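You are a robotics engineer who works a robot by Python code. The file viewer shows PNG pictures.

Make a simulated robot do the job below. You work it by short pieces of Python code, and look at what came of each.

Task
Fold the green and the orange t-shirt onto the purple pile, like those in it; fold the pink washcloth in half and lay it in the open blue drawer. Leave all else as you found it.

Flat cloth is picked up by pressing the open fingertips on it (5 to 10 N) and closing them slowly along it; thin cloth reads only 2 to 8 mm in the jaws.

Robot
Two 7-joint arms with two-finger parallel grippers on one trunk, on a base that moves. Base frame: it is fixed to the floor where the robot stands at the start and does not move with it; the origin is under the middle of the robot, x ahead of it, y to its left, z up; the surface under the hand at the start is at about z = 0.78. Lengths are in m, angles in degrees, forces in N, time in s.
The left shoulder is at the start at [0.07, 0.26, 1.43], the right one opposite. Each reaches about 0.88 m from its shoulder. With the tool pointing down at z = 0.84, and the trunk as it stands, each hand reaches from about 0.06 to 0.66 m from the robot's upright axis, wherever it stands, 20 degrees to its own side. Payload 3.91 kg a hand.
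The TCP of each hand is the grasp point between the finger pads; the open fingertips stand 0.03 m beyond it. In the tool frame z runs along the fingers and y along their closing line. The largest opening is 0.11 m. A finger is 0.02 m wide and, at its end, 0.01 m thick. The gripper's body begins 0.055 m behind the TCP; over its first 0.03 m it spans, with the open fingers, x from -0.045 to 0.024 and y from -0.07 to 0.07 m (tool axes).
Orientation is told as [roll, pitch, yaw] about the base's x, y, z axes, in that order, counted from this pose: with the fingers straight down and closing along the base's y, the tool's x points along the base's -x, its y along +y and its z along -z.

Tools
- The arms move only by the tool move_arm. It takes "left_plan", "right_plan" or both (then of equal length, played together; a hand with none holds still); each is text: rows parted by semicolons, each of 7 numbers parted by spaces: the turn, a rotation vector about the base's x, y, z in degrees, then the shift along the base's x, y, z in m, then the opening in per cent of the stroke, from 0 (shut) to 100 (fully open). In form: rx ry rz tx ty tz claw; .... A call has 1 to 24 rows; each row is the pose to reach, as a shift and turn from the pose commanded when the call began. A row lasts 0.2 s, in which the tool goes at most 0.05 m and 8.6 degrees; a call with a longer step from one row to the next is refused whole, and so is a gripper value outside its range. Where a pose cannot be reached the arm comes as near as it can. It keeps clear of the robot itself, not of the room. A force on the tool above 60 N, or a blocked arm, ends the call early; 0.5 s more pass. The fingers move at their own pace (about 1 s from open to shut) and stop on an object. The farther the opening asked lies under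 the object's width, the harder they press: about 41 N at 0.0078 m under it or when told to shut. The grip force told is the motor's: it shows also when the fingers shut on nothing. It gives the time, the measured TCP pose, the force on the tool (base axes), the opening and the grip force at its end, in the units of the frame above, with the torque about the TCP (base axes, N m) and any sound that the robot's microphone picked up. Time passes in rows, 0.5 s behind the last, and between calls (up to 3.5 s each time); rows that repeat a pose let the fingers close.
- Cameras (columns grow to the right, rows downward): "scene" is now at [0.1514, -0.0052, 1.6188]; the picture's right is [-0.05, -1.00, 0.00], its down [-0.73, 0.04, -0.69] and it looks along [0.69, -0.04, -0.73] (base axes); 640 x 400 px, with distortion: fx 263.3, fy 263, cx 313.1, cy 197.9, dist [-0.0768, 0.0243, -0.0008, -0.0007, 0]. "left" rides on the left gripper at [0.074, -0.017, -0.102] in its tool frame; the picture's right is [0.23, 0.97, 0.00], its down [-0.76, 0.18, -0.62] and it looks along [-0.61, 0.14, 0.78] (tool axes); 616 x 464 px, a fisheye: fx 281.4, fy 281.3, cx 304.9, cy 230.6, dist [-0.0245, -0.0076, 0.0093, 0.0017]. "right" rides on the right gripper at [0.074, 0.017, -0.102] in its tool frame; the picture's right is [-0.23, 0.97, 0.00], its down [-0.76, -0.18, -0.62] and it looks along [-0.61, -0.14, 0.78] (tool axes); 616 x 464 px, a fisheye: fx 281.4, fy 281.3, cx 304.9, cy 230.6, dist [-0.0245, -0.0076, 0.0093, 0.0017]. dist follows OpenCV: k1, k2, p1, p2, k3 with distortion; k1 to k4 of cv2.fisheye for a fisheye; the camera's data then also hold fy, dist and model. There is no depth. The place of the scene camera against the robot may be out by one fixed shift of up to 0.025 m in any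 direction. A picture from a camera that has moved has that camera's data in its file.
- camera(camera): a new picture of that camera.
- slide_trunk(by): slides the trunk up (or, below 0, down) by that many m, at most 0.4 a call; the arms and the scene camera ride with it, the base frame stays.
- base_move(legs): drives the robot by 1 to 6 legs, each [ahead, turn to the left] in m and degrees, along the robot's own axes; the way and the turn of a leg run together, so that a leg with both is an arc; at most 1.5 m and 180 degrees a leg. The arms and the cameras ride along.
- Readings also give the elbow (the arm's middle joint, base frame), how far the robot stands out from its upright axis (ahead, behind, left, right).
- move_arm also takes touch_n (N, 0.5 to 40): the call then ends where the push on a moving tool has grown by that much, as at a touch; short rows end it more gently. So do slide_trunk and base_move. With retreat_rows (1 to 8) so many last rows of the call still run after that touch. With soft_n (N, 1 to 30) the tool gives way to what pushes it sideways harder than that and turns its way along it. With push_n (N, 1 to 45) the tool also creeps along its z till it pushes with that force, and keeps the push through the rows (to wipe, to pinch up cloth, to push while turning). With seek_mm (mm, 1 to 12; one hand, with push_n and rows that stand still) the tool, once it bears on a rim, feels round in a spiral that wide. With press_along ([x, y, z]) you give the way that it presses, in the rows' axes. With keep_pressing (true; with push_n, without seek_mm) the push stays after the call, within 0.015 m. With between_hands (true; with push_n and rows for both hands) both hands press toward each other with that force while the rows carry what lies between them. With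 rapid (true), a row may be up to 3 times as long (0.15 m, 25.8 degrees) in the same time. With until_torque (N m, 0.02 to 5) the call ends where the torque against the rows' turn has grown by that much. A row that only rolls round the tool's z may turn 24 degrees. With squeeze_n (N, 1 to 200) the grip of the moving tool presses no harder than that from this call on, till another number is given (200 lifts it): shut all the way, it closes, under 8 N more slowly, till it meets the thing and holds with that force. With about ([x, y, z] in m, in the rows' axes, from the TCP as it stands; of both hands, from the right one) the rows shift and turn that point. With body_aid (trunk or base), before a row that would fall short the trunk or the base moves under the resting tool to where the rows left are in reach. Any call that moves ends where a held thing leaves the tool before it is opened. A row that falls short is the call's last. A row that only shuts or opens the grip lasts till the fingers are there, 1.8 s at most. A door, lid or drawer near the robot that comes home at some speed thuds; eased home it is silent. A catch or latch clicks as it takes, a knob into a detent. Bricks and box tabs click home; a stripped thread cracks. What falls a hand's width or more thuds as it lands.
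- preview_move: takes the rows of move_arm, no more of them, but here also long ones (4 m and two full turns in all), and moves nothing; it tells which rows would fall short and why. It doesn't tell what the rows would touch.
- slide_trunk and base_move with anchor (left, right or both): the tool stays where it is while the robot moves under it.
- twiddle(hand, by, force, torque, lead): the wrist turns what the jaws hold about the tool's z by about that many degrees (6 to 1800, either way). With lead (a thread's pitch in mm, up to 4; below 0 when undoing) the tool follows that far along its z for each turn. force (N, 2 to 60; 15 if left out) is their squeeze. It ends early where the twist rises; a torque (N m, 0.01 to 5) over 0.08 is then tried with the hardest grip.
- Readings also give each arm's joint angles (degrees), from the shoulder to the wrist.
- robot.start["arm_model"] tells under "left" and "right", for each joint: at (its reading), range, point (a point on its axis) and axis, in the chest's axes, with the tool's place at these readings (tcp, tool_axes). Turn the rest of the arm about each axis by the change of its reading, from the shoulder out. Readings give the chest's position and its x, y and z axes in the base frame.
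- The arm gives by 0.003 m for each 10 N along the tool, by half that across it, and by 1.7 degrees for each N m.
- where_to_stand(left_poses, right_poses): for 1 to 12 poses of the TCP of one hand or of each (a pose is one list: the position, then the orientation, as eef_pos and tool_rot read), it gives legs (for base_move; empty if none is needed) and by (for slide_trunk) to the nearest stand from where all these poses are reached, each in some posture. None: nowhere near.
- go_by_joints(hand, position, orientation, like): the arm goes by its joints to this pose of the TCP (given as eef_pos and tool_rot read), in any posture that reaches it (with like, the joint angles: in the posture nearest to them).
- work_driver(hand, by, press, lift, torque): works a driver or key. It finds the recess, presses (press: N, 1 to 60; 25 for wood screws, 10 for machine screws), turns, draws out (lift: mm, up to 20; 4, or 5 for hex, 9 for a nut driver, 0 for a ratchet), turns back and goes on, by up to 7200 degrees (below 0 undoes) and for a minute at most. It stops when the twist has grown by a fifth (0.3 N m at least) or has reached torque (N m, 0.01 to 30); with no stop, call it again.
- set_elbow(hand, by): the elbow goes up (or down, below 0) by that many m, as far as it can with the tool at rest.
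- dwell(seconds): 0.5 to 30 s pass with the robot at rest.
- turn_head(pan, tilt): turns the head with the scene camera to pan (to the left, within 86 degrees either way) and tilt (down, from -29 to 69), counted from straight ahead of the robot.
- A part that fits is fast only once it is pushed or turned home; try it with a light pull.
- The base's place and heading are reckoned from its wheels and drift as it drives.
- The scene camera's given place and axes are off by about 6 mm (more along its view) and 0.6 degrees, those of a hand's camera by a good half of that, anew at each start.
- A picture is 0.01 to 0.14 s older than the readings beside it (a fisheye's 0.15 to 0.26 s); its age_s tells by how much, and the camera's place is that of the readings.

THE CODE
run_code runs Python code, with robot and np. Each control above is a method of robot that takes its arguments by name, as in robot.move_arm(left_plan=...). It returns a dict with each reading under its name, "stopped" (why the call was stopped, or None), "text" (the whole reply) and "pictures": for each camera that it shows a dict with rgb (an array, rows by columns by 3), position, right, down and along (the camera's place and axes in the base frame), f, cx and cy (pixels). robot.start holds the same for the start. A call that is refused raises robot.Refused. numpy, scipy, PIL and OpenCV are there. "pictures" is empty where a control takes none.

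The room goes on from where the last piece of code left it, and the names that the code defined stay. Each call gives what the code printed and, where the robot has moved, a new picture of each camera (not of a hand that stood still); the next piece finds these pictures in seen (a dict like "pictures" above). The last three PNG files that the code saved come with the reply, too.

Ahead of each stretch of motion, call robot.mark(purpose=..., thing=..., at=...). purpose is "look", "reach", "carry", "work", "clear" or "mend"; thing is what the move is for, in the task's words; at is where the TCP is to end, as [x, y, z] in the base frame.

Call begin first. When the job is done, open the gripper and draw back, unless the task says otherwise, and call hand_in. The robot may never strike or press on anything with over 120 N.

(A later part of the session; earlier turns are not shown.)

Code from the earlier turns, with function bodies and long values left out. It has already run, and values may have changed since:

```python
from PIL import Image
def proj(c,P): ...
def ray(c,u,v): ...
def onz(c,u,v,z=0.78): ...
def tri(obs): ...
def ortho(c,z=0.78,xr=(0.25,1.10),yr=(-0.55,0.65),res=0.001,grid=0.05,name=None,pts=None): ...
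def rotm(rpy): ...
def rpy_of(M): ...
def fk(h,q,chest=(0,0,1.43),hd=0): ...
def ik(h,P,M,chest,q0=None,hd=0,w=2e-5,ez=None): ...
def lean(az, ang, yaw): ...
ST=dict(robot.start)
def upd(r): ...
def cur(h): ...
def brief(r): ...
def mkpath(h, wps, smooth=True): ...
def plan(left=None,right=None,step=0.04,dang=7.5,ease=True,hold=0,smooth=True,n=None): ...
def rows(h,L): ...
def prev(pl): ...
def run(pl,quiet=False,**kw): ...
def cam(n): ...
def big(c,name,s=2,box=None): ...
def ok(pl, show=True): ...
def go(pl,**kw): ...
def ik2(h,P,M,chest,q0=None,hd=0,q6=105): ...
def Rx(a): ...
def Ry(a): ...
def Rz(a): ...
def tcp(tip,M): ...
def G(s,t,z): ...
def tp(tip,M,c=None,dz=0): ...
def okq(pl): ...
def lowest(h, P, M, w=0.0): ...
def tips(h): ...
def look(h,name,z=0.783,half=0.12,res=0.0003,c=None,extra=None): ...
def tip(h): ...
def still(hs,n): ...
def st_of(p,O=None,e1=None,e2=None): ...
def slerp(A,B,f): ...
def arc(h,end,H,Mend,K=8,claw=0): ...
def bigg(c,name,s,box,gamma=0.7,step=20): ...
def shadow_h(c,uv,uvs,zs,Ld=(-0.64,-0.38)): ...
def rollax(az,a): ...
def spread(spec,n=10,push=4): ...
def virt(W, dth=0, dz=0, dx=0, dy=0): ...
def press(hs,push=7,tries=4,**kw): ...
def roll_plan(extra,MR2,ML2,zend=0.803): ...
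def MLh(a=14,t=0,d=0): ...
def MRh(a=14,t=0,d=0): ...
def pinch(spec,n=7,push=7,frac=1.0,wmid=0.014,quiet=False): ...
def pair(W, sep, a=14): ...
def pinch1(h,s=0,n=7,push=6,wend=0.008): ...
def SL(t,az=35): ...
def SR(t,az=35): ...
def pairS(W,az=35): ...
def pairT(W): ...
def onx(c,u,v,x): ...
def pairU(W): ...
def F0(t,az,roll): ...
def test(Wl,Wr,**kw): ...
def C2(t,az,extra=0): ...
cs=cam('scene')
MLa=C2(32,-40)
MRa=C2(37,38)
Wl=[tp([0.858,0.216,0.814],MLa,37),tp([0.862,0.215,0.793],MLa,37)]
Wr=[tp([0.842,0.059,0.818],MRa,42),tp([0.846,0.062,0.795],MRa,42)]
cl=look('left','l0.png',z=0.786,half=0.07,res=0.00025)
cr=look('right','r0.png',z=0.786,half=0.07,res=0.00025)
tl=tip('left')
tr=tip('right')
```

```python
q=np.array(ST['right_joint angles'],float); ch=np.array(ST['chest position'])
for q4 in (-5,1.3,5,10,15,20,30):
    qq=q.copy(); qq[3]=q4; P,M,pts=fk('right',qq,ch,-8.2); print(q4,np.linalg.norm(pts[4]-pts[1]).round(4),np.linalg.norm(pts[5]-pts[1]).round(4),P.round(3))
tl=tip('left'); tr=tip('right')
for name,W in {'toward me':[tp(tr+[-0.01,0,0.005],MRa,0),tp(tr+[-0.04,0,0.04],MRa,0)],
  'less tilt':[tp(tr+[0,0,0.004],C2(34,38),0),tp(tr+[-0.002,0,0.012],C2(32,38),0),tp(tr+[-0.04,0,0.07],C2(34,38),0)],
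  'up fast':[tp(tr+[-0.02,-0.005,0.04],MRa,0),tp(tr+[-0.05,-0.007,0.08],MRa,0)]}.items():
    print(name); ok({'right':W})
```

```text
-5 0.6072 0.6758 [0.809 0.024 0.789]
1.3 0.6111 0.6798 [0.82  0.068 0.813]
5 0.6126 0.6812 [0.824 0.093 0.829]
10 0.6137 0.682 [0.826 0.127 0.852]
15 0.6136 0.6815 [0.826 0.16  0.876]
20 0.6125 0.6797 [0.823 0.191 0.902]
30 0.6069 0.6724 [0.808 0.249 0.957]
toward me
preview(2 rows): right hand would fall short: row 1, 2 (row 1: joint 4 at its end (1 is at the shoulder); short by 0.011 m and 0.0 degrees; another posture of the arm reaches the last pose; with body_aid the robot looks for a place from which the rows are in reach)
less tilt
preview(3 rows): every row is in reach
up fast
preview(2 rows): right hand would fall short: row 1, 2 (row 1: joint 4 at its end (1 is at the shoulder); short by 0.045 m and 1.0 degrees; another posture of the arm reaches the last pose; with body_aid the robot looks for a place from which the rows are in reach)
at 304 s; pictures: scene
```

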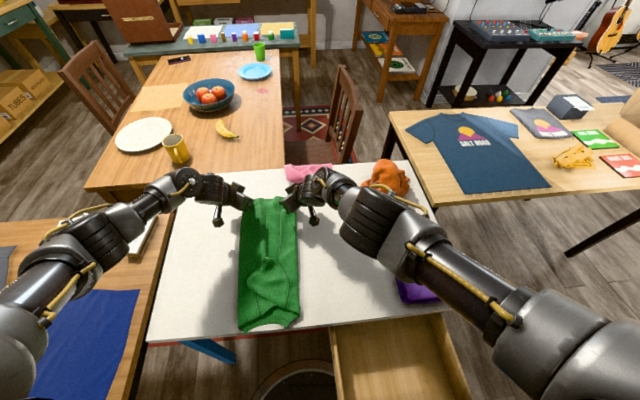

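```python
Wr=[tp(tr+[0,0,0.004],C2(34,38),0),tp(tr+[-0.002,0,0.012],C2(32,38),0),tp(tr+[-0.016,-0.003,0.04],C2(32,38),0),tp([0.795,0.072,0.868],C2(33,39,3),0)]
Wl=[tp(tl+[0,0,0.004],MLa,0),tp(tl+[-0.002,0,0.012],MLa,0),tp(tl+[-0.018,0.002,0.04],C2(32,-40,2),0),tp([0.808,0.206,0.868],C2(32,-40,5),0)]
r=go({'left':Wl,'right':Wr})
cs=cam('scene'); cl=cam('left'); cr=cam('right'); bigg(cs,'s.png',5,(200,150,340,340),step=10)
Image.fromarray(np.hstack([cl['rgb'][0:280,60:460],cr['rgb'][0:280,160:560]])).resize((1600,560),Image.BICUBIC).save('b.png')
```

```text
t 306.4 stopped: None
  left [0.7936, 0.2156, 0.8902] [4.1, -35.3, -42.3] F [-0.1, -0.1, -0.6] w 0.0034 gf 40.9 q [48.3, 36.6, -60.1, 87.2, -47.5, -34.2, 75.0] el [0.523, 0.4999, 1.109]
  right [0.7796, 0.0609, 0.8908] [-2.4, -34.8, 40.5] F [-0.2, -0.2, -0.5] w 0.0018 gf 41.2 q [49.3, -0.7, -52.0, 60.8, -46.7, -44.2, 52.8] el [0.473, -0.195, 1.0779]
  > left joints allow a turn about the tool's z of: [290.0, -180.0]
  > right joints allow a turn about the tool's z of: [90.0, -300.0]
  chest [0.1416, 0.0868, 1.3106] base [0.142, 0.0843, -8.2]
at 306 s; pictures: scene, right, left, s.png, b.png
```

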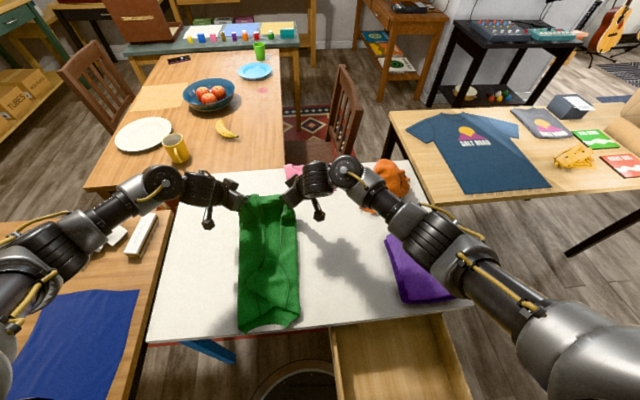

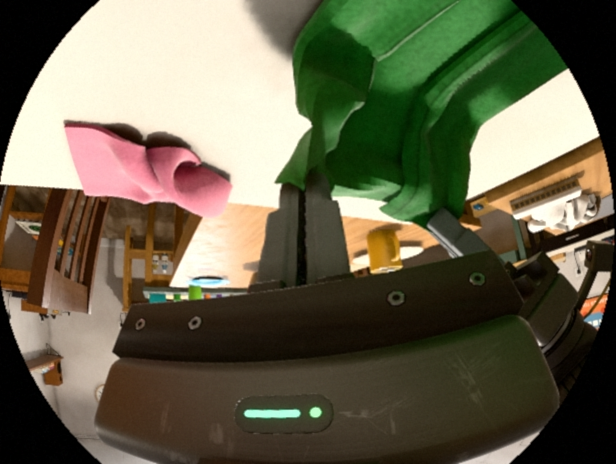

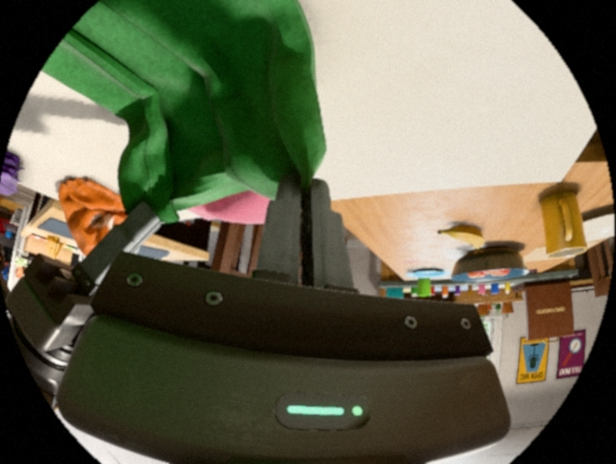

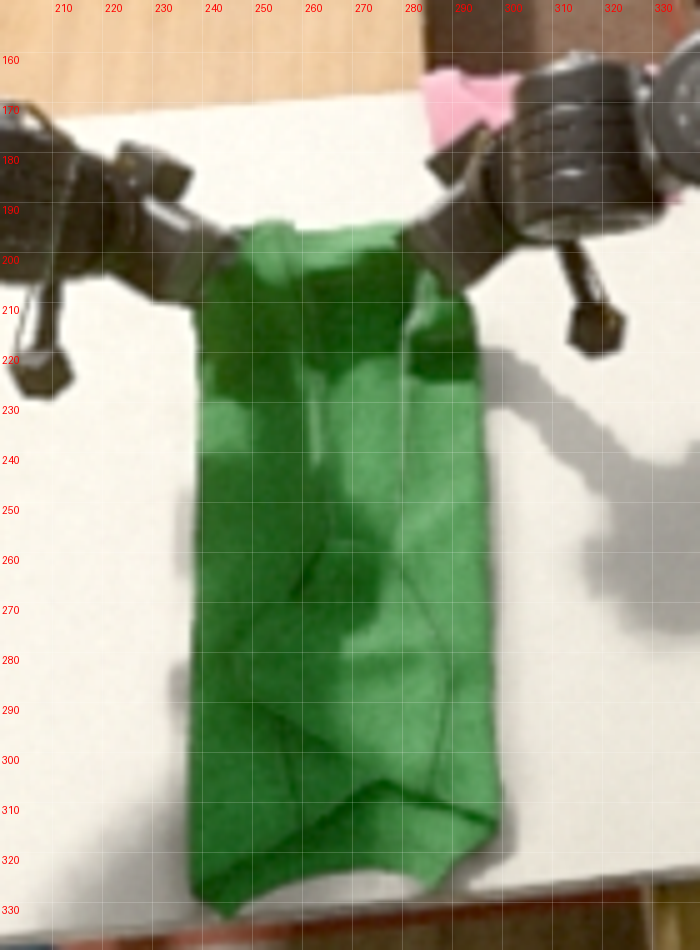

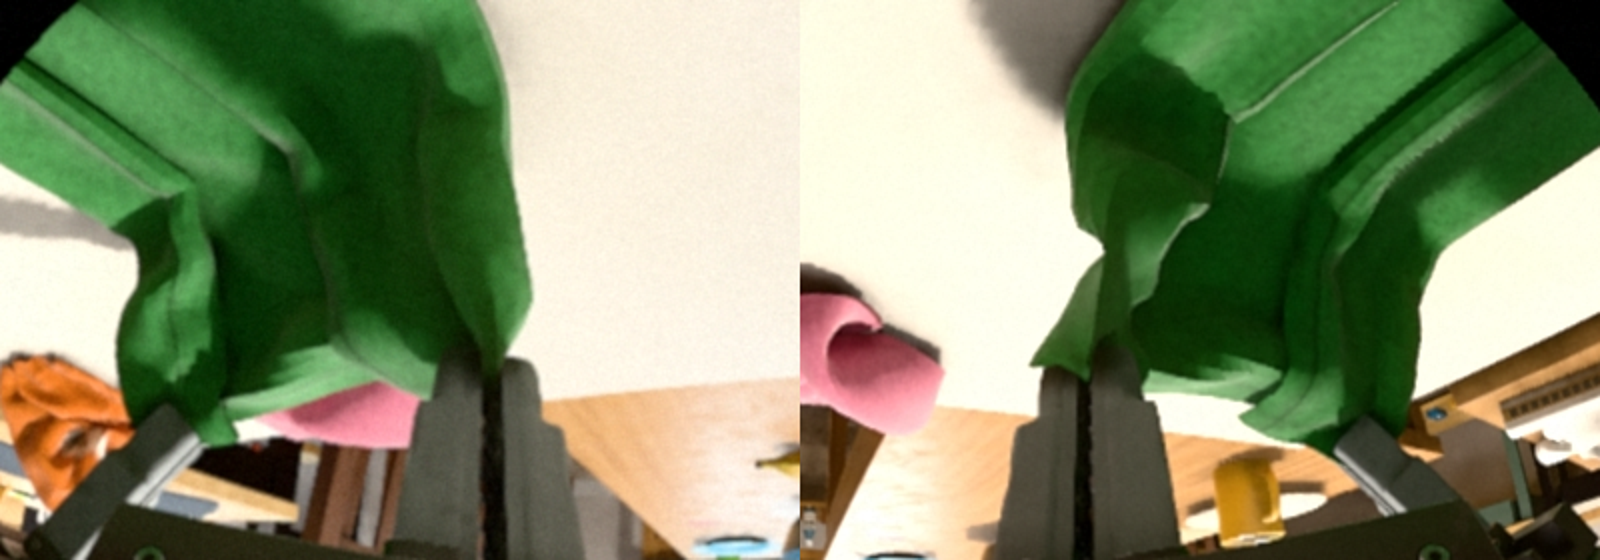

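```python
def half(ex):
    Wl=[tp([0.74,0.209,0.905],C2(32,-40,ex*0.4),0),tp([0.65,0.213,0.912],C2(32,-40,ex*0.6),0),tp([0.56,0.217,0.885],C2(32,-40,ex*0.85),0),tp([0.50,0.219,0.84],C2(32,-40,ex),0),tp([0.478,0.22,0.808],C2(32,-40,ex),0)]
    Wr=[tp([0.733,0.075,0.903],C2(32,40,ex*0.4),0),tp([0.647,0.079,0.91],C2(32,40,ex*0.6),0),tp([0.56,0.083,0.883],C2(32,40,ex*0.85),0),tp([0.502,0.085,0.84],C2(32,40,ex),0),tp([0.482,0.086,0.81],C2(32,40,ex),0)]
    return plan(left=Wl,right=Wr,step=0.028)
robot.mark(purpose='work',thing='green t-shirt, fold in half',at=[0.455,0.23,0.83])
for ex in (22,15,8):
    pl=half(ex)
    if ok(pl): break
else: raise RuntimeError
r=run(pl)
cs=cam('scene'); ortho(cs,z=0.795,xr=(0.35,0.75),yr=(-0.05,0.35),res=0.0005,name='s.png'); cl=cam('left'); cr=cam('right')
Image.fromarray(np.hstack([cl['rgb'][40:320,60:460],cr['rgb'][40:320,160:560]])).resize((1600,560),Image.BICUBIC).save('b.png')
```

```text
preview(15 rows): every row is in reach
t 311.6 stopped: None
  left [0.4576, 0.2302, 0.8263] [20.6, -47.2, -53.5] F [-0.6, -0.1, 0.5] w 0.0034 gf 40.5 q [-27.5, 31.0, -42.5, 125.6, 29.7, -36.1, -13.3] el [0.14, 0.528, 1.003]
  right [0.46, 0.0756, 0.829] [-20.9, -47.5, 53.5] F [-0.8, -0.1, 0.2] w 0.0018 gf 41.1 q [23.0, 13.6, -108.9, 109.3, 67.6, -55.3, -8.4] el [0.3, -0.261, 0.962]
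  > left joints allow a turn about the tool's z of: [160.0, -190.0]
  > right joints allow a turn about the tool's z of: [210.0, -170.0]
  chest [0.1409, 0.0866, 1.3103] base [0.142, 0.0843, -8.2]
at 312 s; pictures: scene, right, left, s.png, b.png
```

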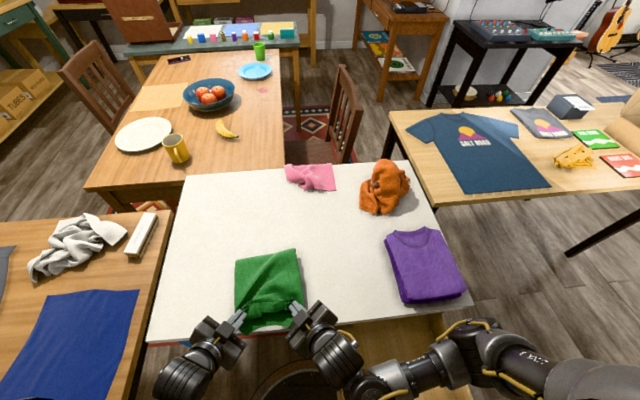

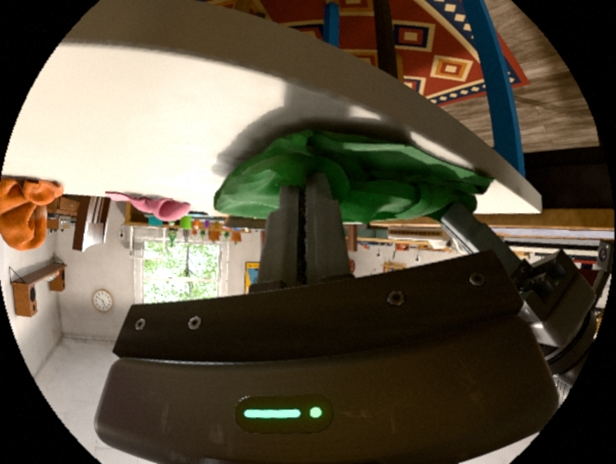

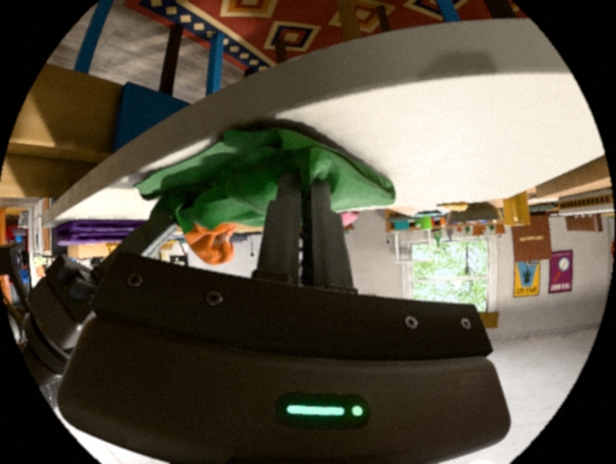

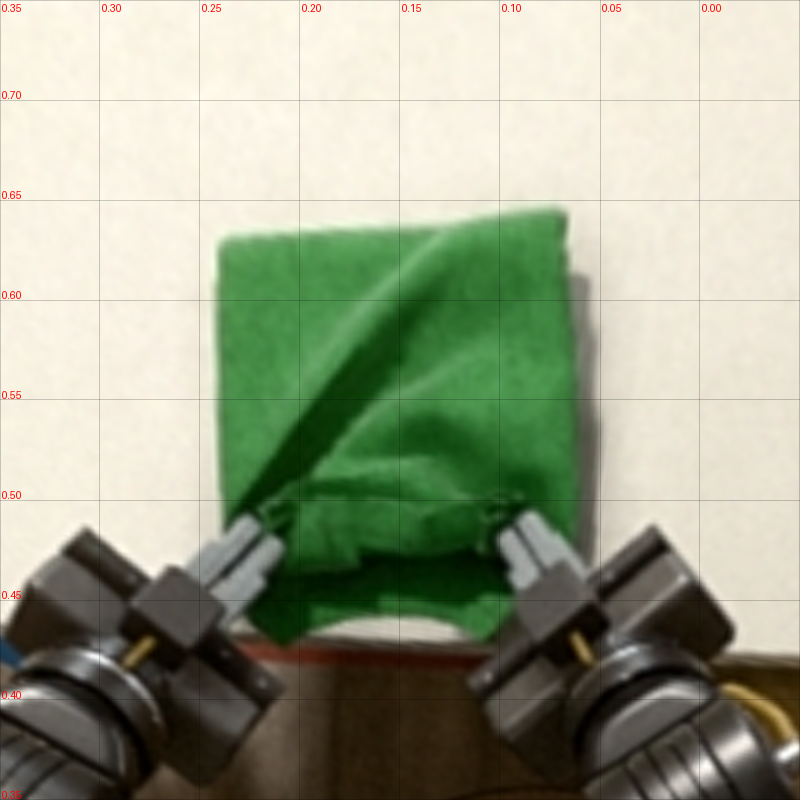

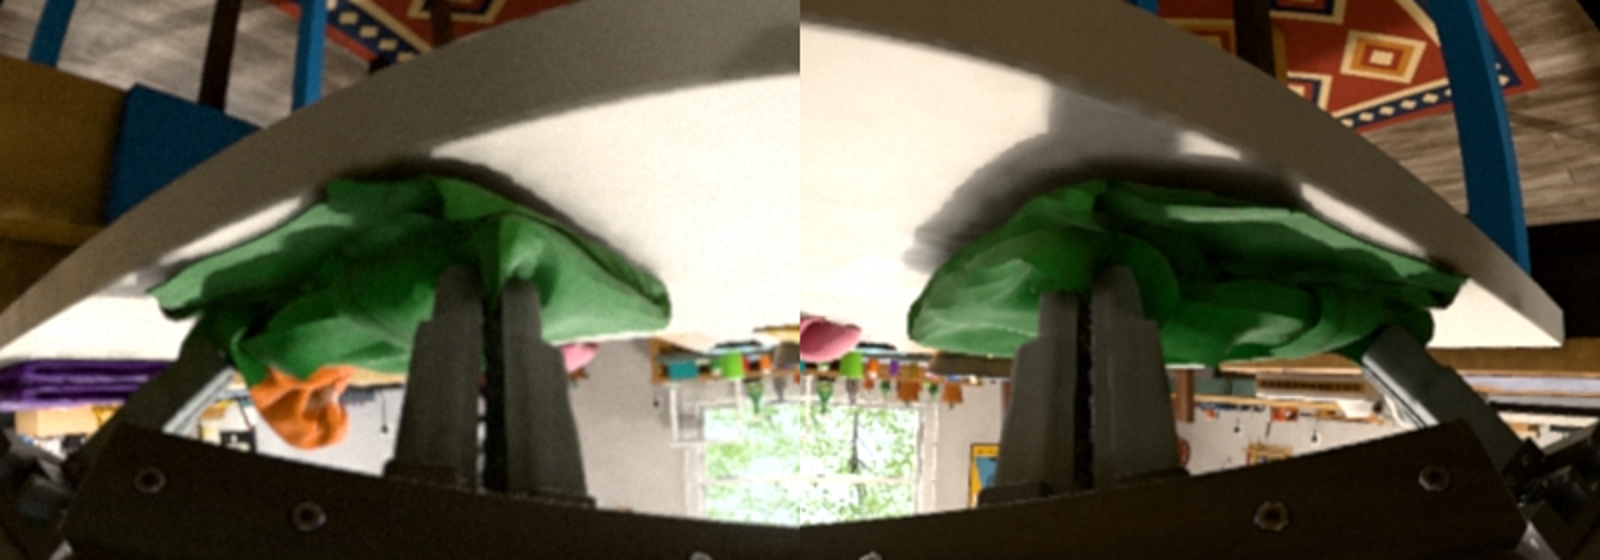

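```python
ML=cur('left')[1]; MR=cur('right')[1]
for dl,dr in ((0.02,0.034),(0.015,0.028)):
    Wl=[tp([0.478-dl*0.5,0.218,0.816],ML,0),tp([0.478-dl,0.216,0.808],ML,0)]
    Wr=[tp([0.482-dr*0.5,0.082,0.818],MR,0),tp([0.482-dr,0.078,0.808],MR,0)]
    pl=plan(left=Wl,right=Wr,step=0.012)
    if ok(pl): break
else: raise RuntimeError
r=run(pl)
cs=cam('scene'); ortho(cs,z=0.795,xr=(0.35,0.75),yr=(-0.05,0.35),res=0.0005,name='s.png'); cl=cam('left'); cr=cam('right')
Image.fromarray(np.hstack([cl['rgb'][40:320,60:460],cr['rgb'][40:320,160:560]])).resize((1600,560),Image.BICUBIC).save('b.png')
```

```text
preview(5 rows): every row is in reach
t 313.6 stopped: None
  left [0.4376, 0.2267, 0.8271] [20.6, -47.2, -53.5] F [0.2, -0.2, 0.5] w 0.0034 gf 41.3 q [-30.4, 29.7, -43.1, 126.4, 31.9, -34.2, -16.8] el [0.121, 0.523, 1.007]
  right [0.4291, 0.0684, 0.8257] [-20.9, -47.5, 53.5] F [-0.6, 0.0, 0.0] w 0.0018 gf 40.8 q [14.1, 15.4, -103.4, 111.8, 68.8, -49.9, -17.7] el [0.245, -0.263, 0.947]
  > left joints allow a turn about the tool's z of: [150.0, -190.0]
  > right joints allow a turn about the tool's z of: [210.0, -160.0]
  chest [0.1411, 0.0867, 1.3106] base [0.142, 0.0843, -8.2]
at 314 s; pictures: scene, right, left, s.png, b.png
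```

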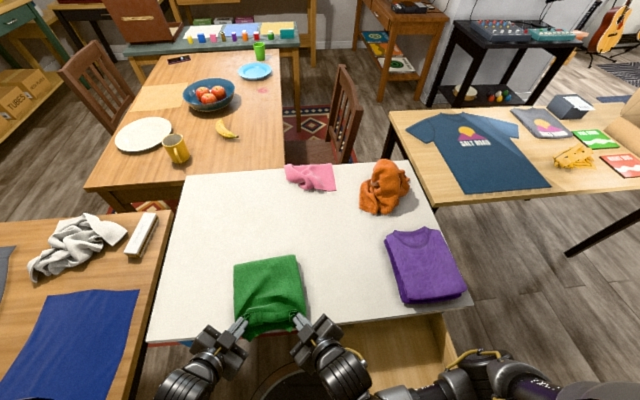

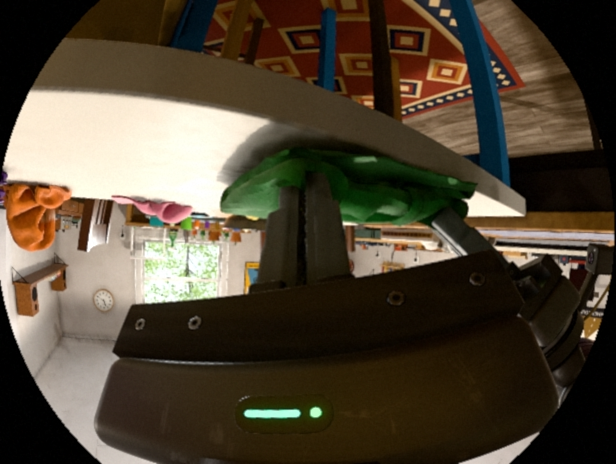

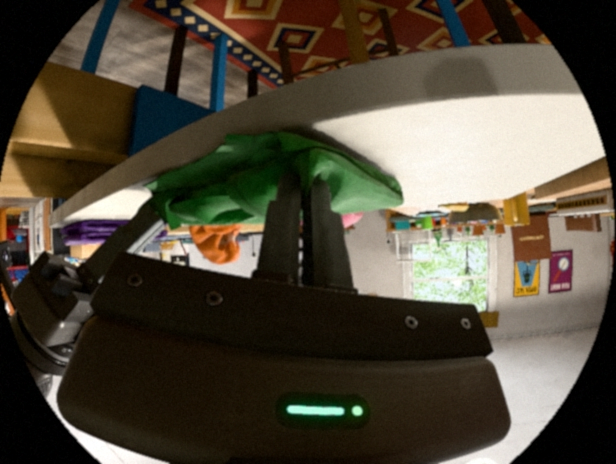

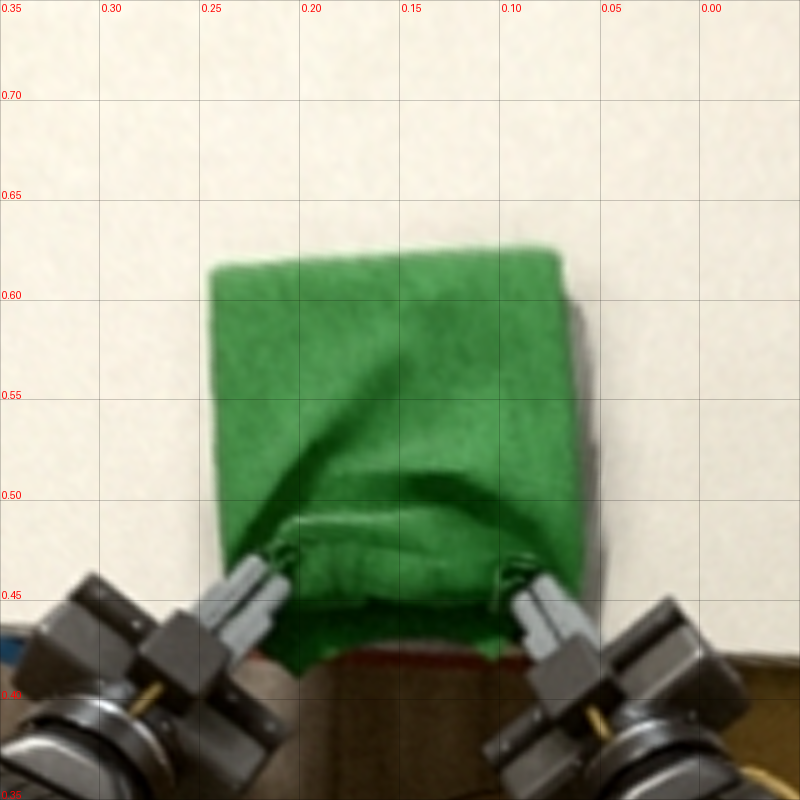

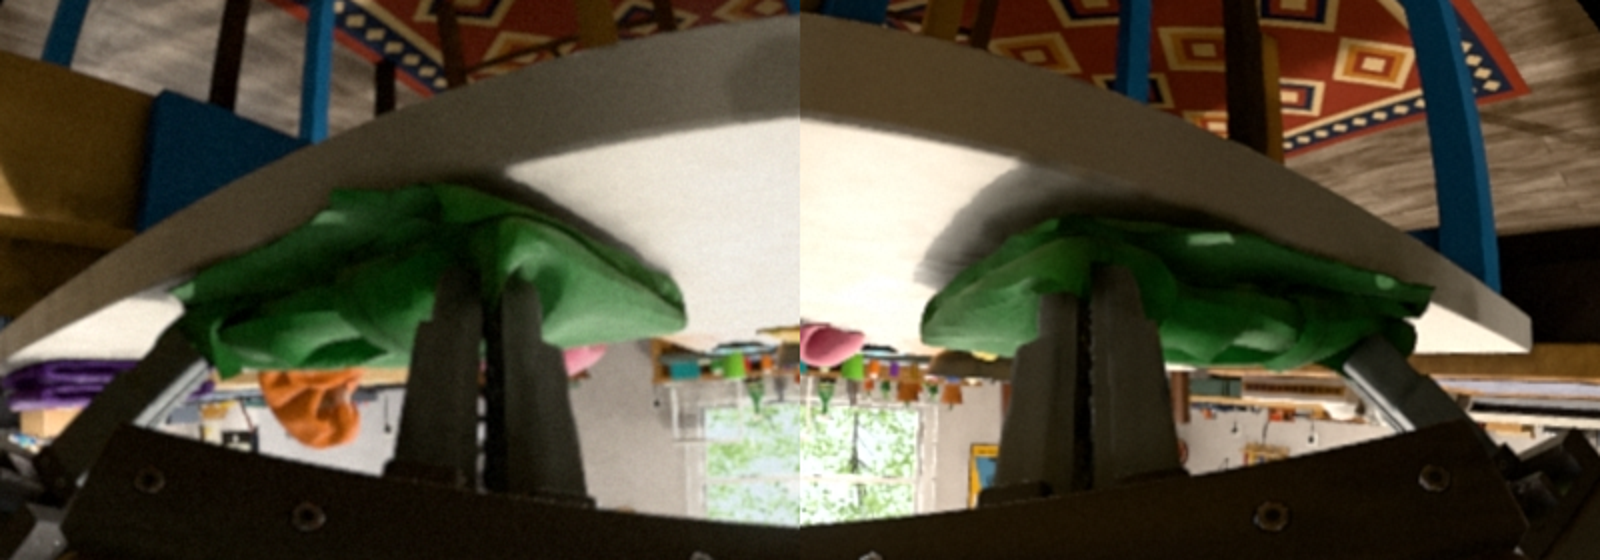

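```python
tl=tip('left'); tr=tip('right'); ML=cur('left')[1]; MR=cur('right')[1]
robot.mark(purpose='clear',thing='green t-shirt',at=[0.43,0.25,0.93])
a=[tp(tl+[0,0,0.001],ML,10),tp(tl+[-0.001,0.002,0.004],ML,19),tp(tl+[-0.004,0.004,0.008],ML,20),tp(tl+[-0.015,0.012,0.02],ML,22),tp(tl+[-0.02,0.02,0.04],ML,24)]
b=[tp(tr+[0,0,0.001],MR,10),tp(tr+[-0.001,-0.002,0.004],MR,19),tp(tr+[-0.004,-0.004,0.008],MR,20),tp(tr+[-0.015,-0.012,0.02],MR,22),tp(tr+[-0.02,-0.02,0.04],MR,24)]
r=go({'left':a,'right':b},quiet=True)
r=upd(robot.slide_trunk(by=0.085)); brief(r)
cs=cam('scene'); ortho(cs,z=0.8,xr=(0.35,0.75),yr=(-0.05,0.35),res=0.0005,name='s.png'); cl=cam('left'); cr=cam('right')
Image.fromarray(np.hstack([cl['rgb'][0:280,60:460],cr['rgb'][0:280,160:560]])).resize((1600,560),Image.BICUBIC).save('b.png')
```

```text
t 317.3 stopped: None
  left [0.4177, 0.2469, 0.9518] [20.7, -47.3, -53.7] F [-0.5, 0.1, 0.0] w 0.0273 gf 0.0 q [-36.1, 32.9, -42.0, 135.3, 34.9, -35.7, -20.9] el [0.101, 0.545, 1.116]
  right [0.4087, 0.048, 0.9506] [-20.9, -47.5, 53.6] F [-0.6, -0.3, -0.2] w 0.0268 gf 0.0 q [3.3, 16.9, -92.9, 123.6, 72.3, -48.3, -37.6] el [0.181, -0.263, 1.025]
  chest [0.1412, 0.0867, 1.395] base [0.142, 0.0843, -8.2]
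at 317 s; pictures: scene, right, left, s.png, b.png
```

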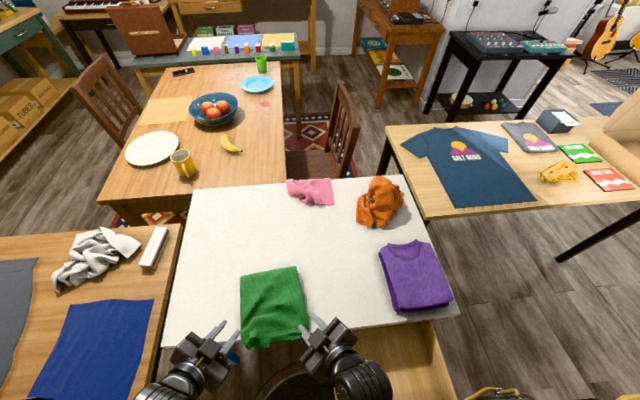

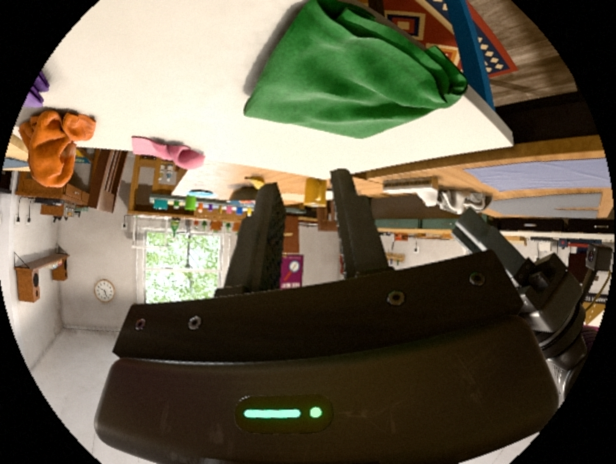

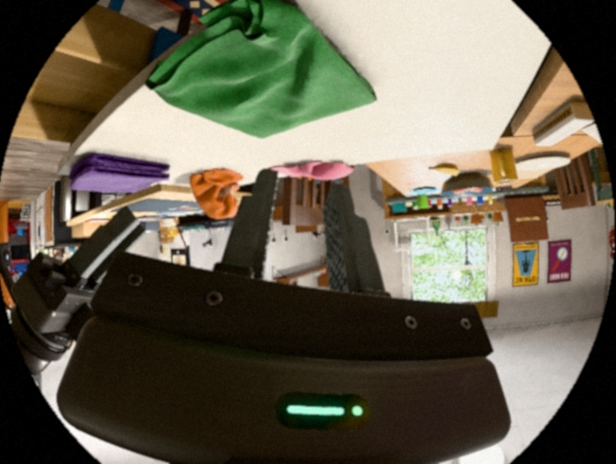

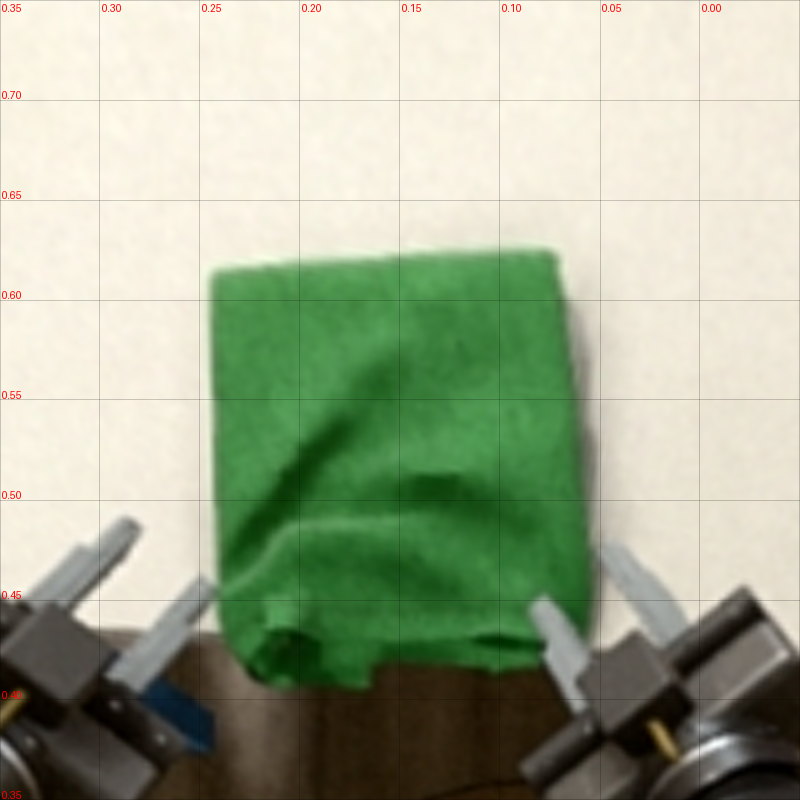

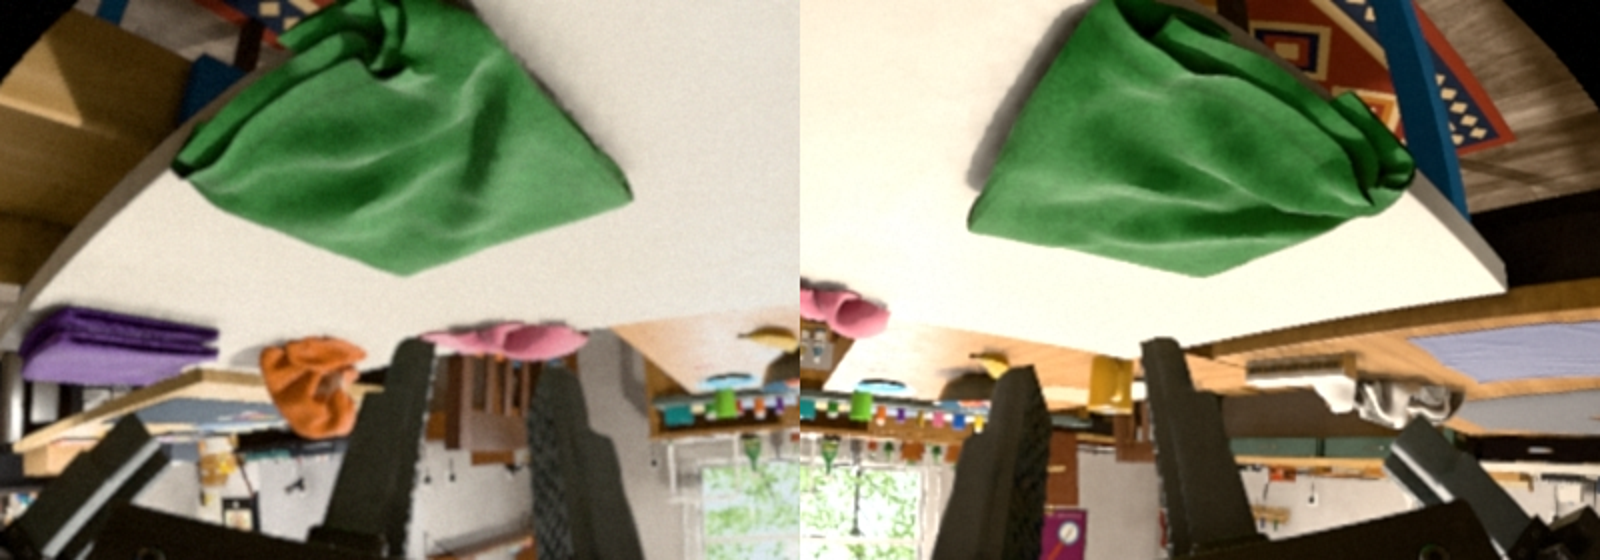

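```python
robot.mark(purpose='reach',thing='green t-shirt, corners of the fold',at=[0.62,0.225,0.87])
W=pair([([0.53,0.155,0.905],20,0),([0.62,0.153,0.845],-6,3.5)],0.138,a=16)
W['left'][0]=tp([0.53,0.24,0.905],slerp(cur('left')[1],W['left'][1][1],0.5),34); W['right'][0]=tp([0.53,0.06,0.905],slerp(cur('right')[1],W['right'][1][1],0.5),34)
for h in W: W[h][1]=(W[h][1][0],W[h][1][1],41)
pl=plan(**W,step=0.04)
if ok(pl):
    r=run(pl)
    cl=look('left','l.png',z=0.795,half=0.1,res=0.00025,c=[0.59,0.19]); cr=look('right','r.png',z=0.795,half=0.1,res=0.00025,c=[0.59,0.11])
```

```text
preview(10 rows): every row is in reach
t 321.1 stopped: None
  left [0.6177, 0.2302, 0.8741] [-6.1, -15.9, -84.8] F [-0.2, -0.2, 0.1] w 0.0442 gf 0.2 q [43.5, 35.3, -66.4, 87.1, -70.4, -21.2, 48.5] el [0.506, 0.494, 1.168]
  right [0.6281, 0.076, 0.873] [6.2, -15.8, 91.8] F [0.4, -0.4, -0.8] w 0.0442 gf 0.0 q [54.2, -8.0, -72.5, 41.5, -71.6, -21.8, 26.1] el [0.487, -0.144, 1.186]
  > left joints allow a turn about the tool's z of: [250.0, -130.0]
  > right joints allow a turn about the tool's z of: [170.0, -250.0]
  chest [0.1411, 0.0866, 1.3954] base [0.142, 0.0842, -8.2]
at 321 s; pictures: scene, right, left, l.png, r.png
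```

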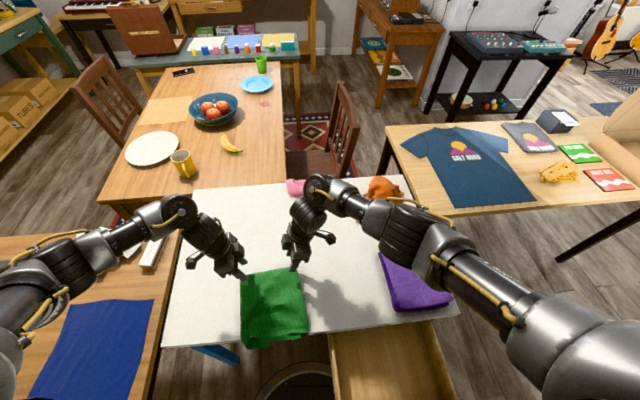

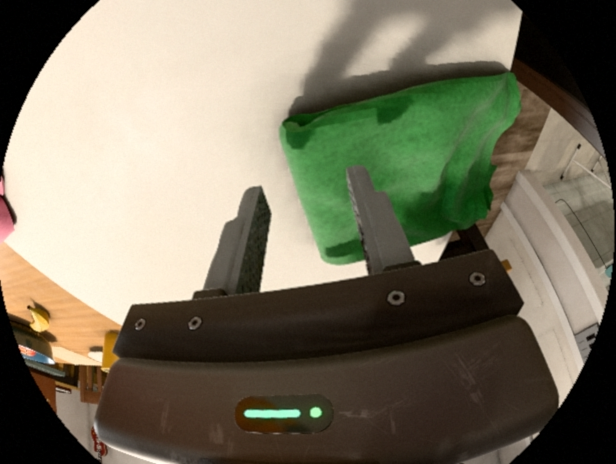

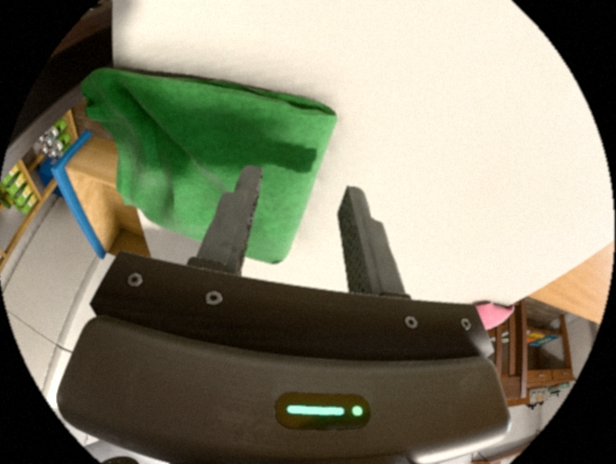

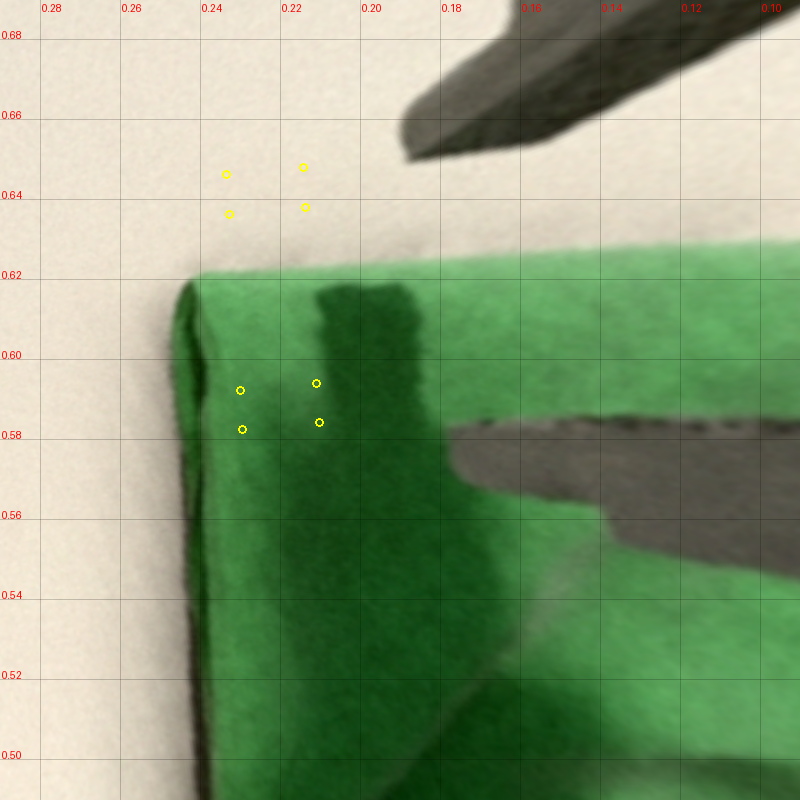

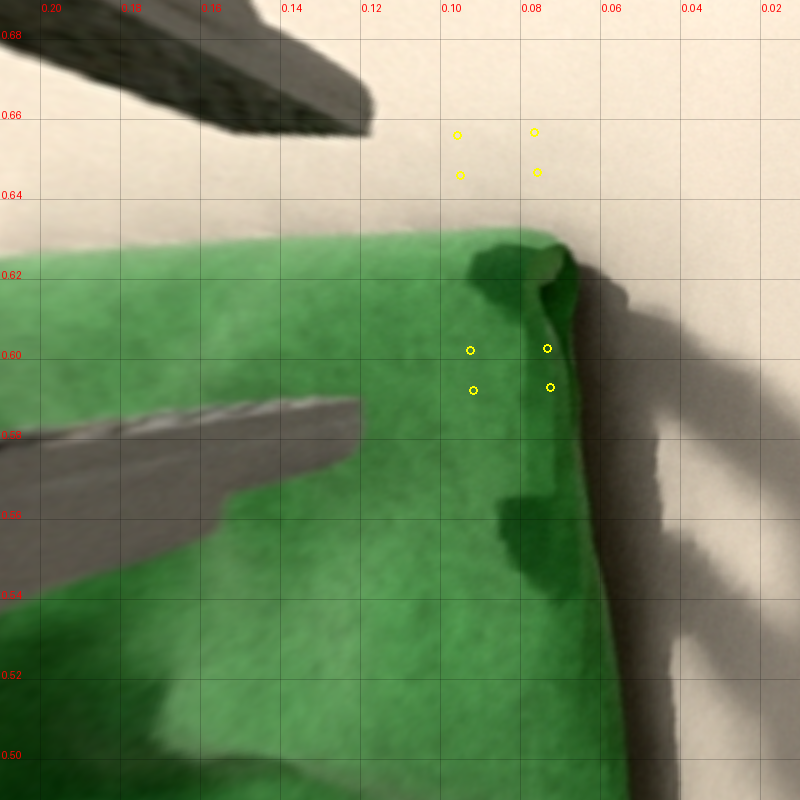

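```python
W=pair([([0.619,0.155,0.82],-7,4),([0.619,0.155,0.797],-7,4)],0.128,a=15)
r=go(plan(**W,step=0.022),quiet=True)
r=press(['left','right'],push=5.5)
c1=cam('left'); c2=cam('right')
r=pinch({'left':-1,'right':1},n=8,push=5)
cl=cam('left'); cr=cam('right')
Image.fromarray(np.vstack([np.hstack([a['rgb'][60:260,170:450],b['rgb'][60:260,170:450]]) for a,b in((c1,c2),(cl,cr))])).resize((1400,1000),Image.BICUBIC).save('b.png')
print(tip('left'),tip('right'))
```

```text
press 3 [(array([0.615, 0.219, 0.788]), [0.4, -0.2, 4.2]), (array([0.623, 0.092, 0.786]), [-0.4, -0.9, 5.5])]
t 330.6 stopped: None
  left [0.5991, 0.2245, 0.8179] [-7.2, -15.2, -83.9] F [0.9, -1.7, 7.9] w 0.0073 gf 19.0 q [39.1, 32.1, -68.5, 79.1, -63.5, -22.1, 41.9] el [0.491, 0.477, 1.143]
  right [0.6088, 0.0832, 0.8174] [7.1, -14.6, 92.3] F [1.0, -1.0, 6.8] w 0.0081 gf 15.8 q [40.5, -13.3, -39.3, 30.2, -60.7, -52.4, -8.1] el [0.44, -0.112, 1.136]
  > left joints allow a turn about the tool's z of: [250.0, -140.0]
  > right joints allow a turn about the tool's z of: [40.0, -240.0]
  chest [0.1404, 0.0867, 1.3965] base [0.142, 0.0843, -8.2]
[0.596 0.216 0.789] [0.605 0.091 0.789]
at 331 s; pictures: scene, right, left, b.png
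```

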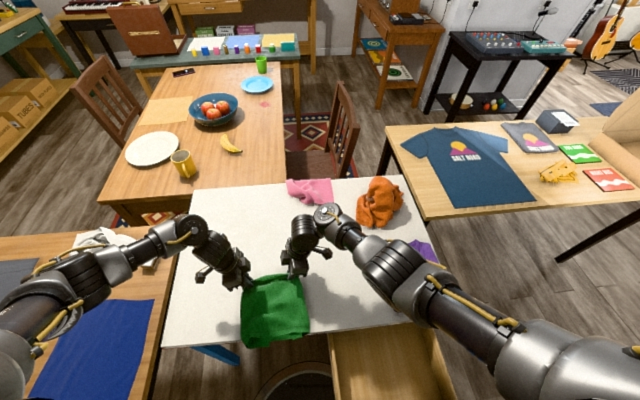

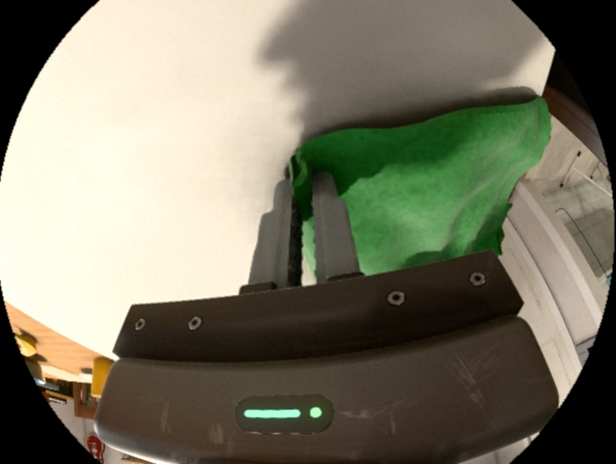

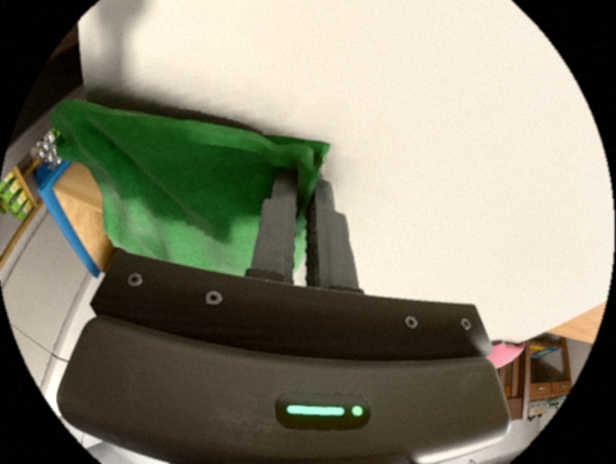

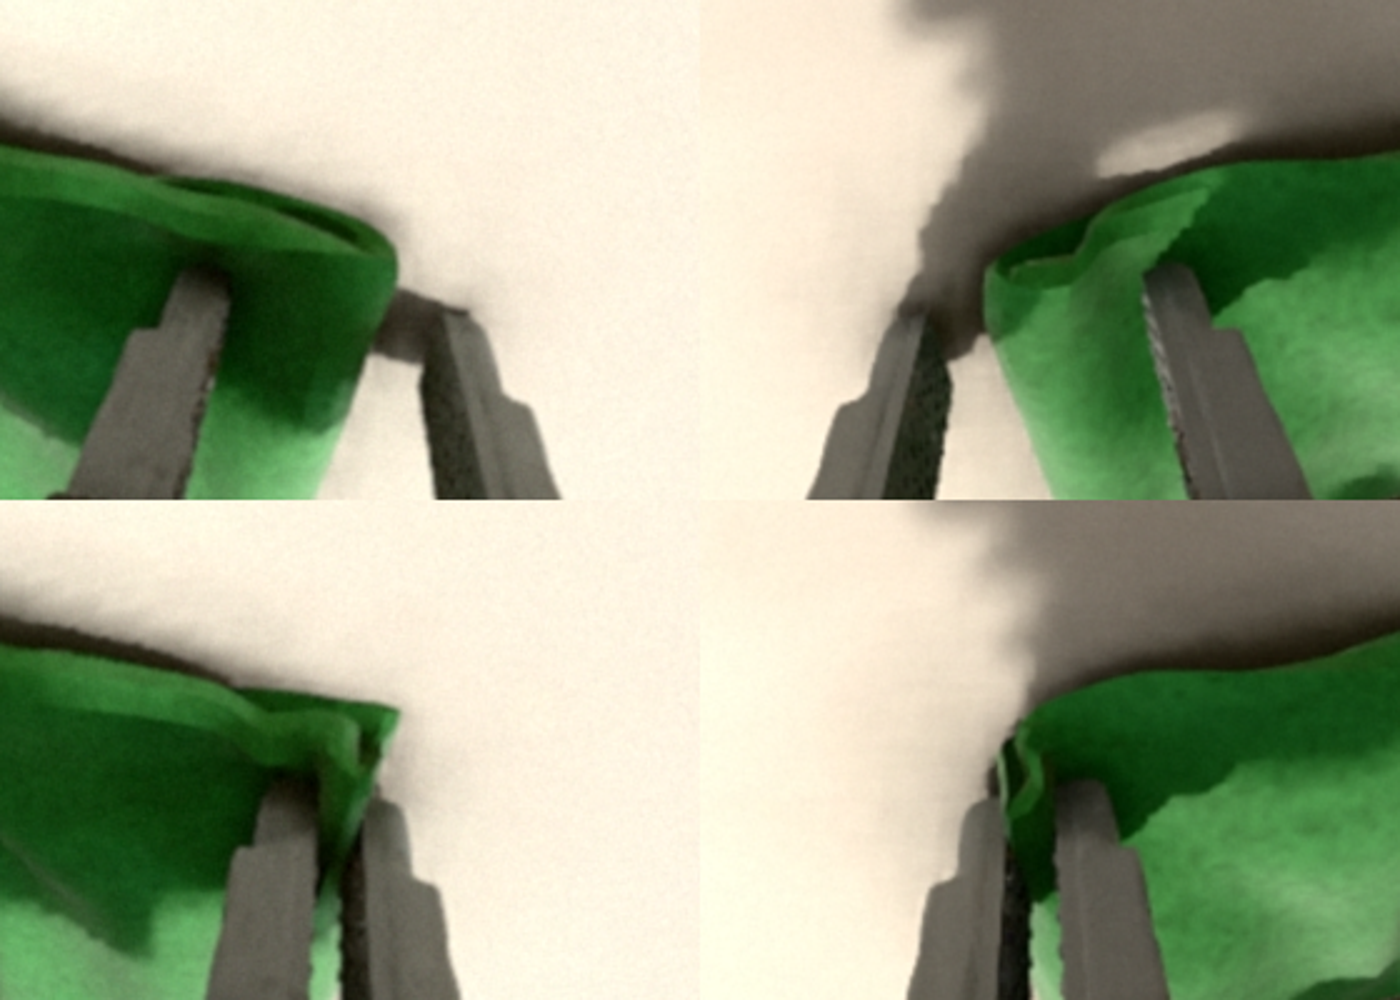

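```python
robot.mark(purpose='carry',thing='green t-shirt',at=[0.65,-0.23,1.09])
sep=0.127
W=pair([([0.597,0.154,0.83],-2,4),([0.585,0.15,0.92],14,4),([0.62,0.125,1.03],30,8)],sep,a=14)
E=pair([([0.655,-0.285,1.07],38,-2)],sep,a=14)
for h in W: W[h]+=virt(E[h],dth=-27.3)
pl=plan(**W,step=0.035)
r=go(pl,quiet=True)
c0=cam('scene'); bigg(c0,'s0.png',5,(220,130,400,300),step=10)
r=upd(robot.base_move(legs=[[0,-27]])); brief(r)
cs=cam('scene'); ortho(cs,z=0.81,xr=(0.38,0.78),yr=(-0.5,-0.1),res=0.0005,name='s.png'); bigg(cs,'s1.png',5,(220,130,400,330),step=10)
print(tip('left'),tip('right'))
```

```text
t 336.4 stopped: None
  left [0.6401, -0.2124, 1.0903] [38.6, -10.6, -100.5] F [-0.5, -0.1, -0.6] w 0.007 gf 17.1 q [99.3, -5.8, -122.8, 96.1, -72.7, -30.6, 133.7] el [0.614, -0.011, 1.438]
  right [0.6334, -0.3544, 1.0898] [-38.8, -11.2, 96.6] F [-0.3, 0.2, -0.7] w 0.0075 gf 13.9 q [71.0, 25.1, -75.0, 80.8, -52.5, -12.4, 4.4] el [0.244, -0.471, 1.286]
  chest [0.1424, 0.0874, 1.3935] base [0.1422, 0.0905, -35.7]
[ 0.658 -0.22   1.067] [ 0.652 -0.348  1.067]
at 337 s; pictures: scene, right, left, s0.png, s.png, s1.png
```

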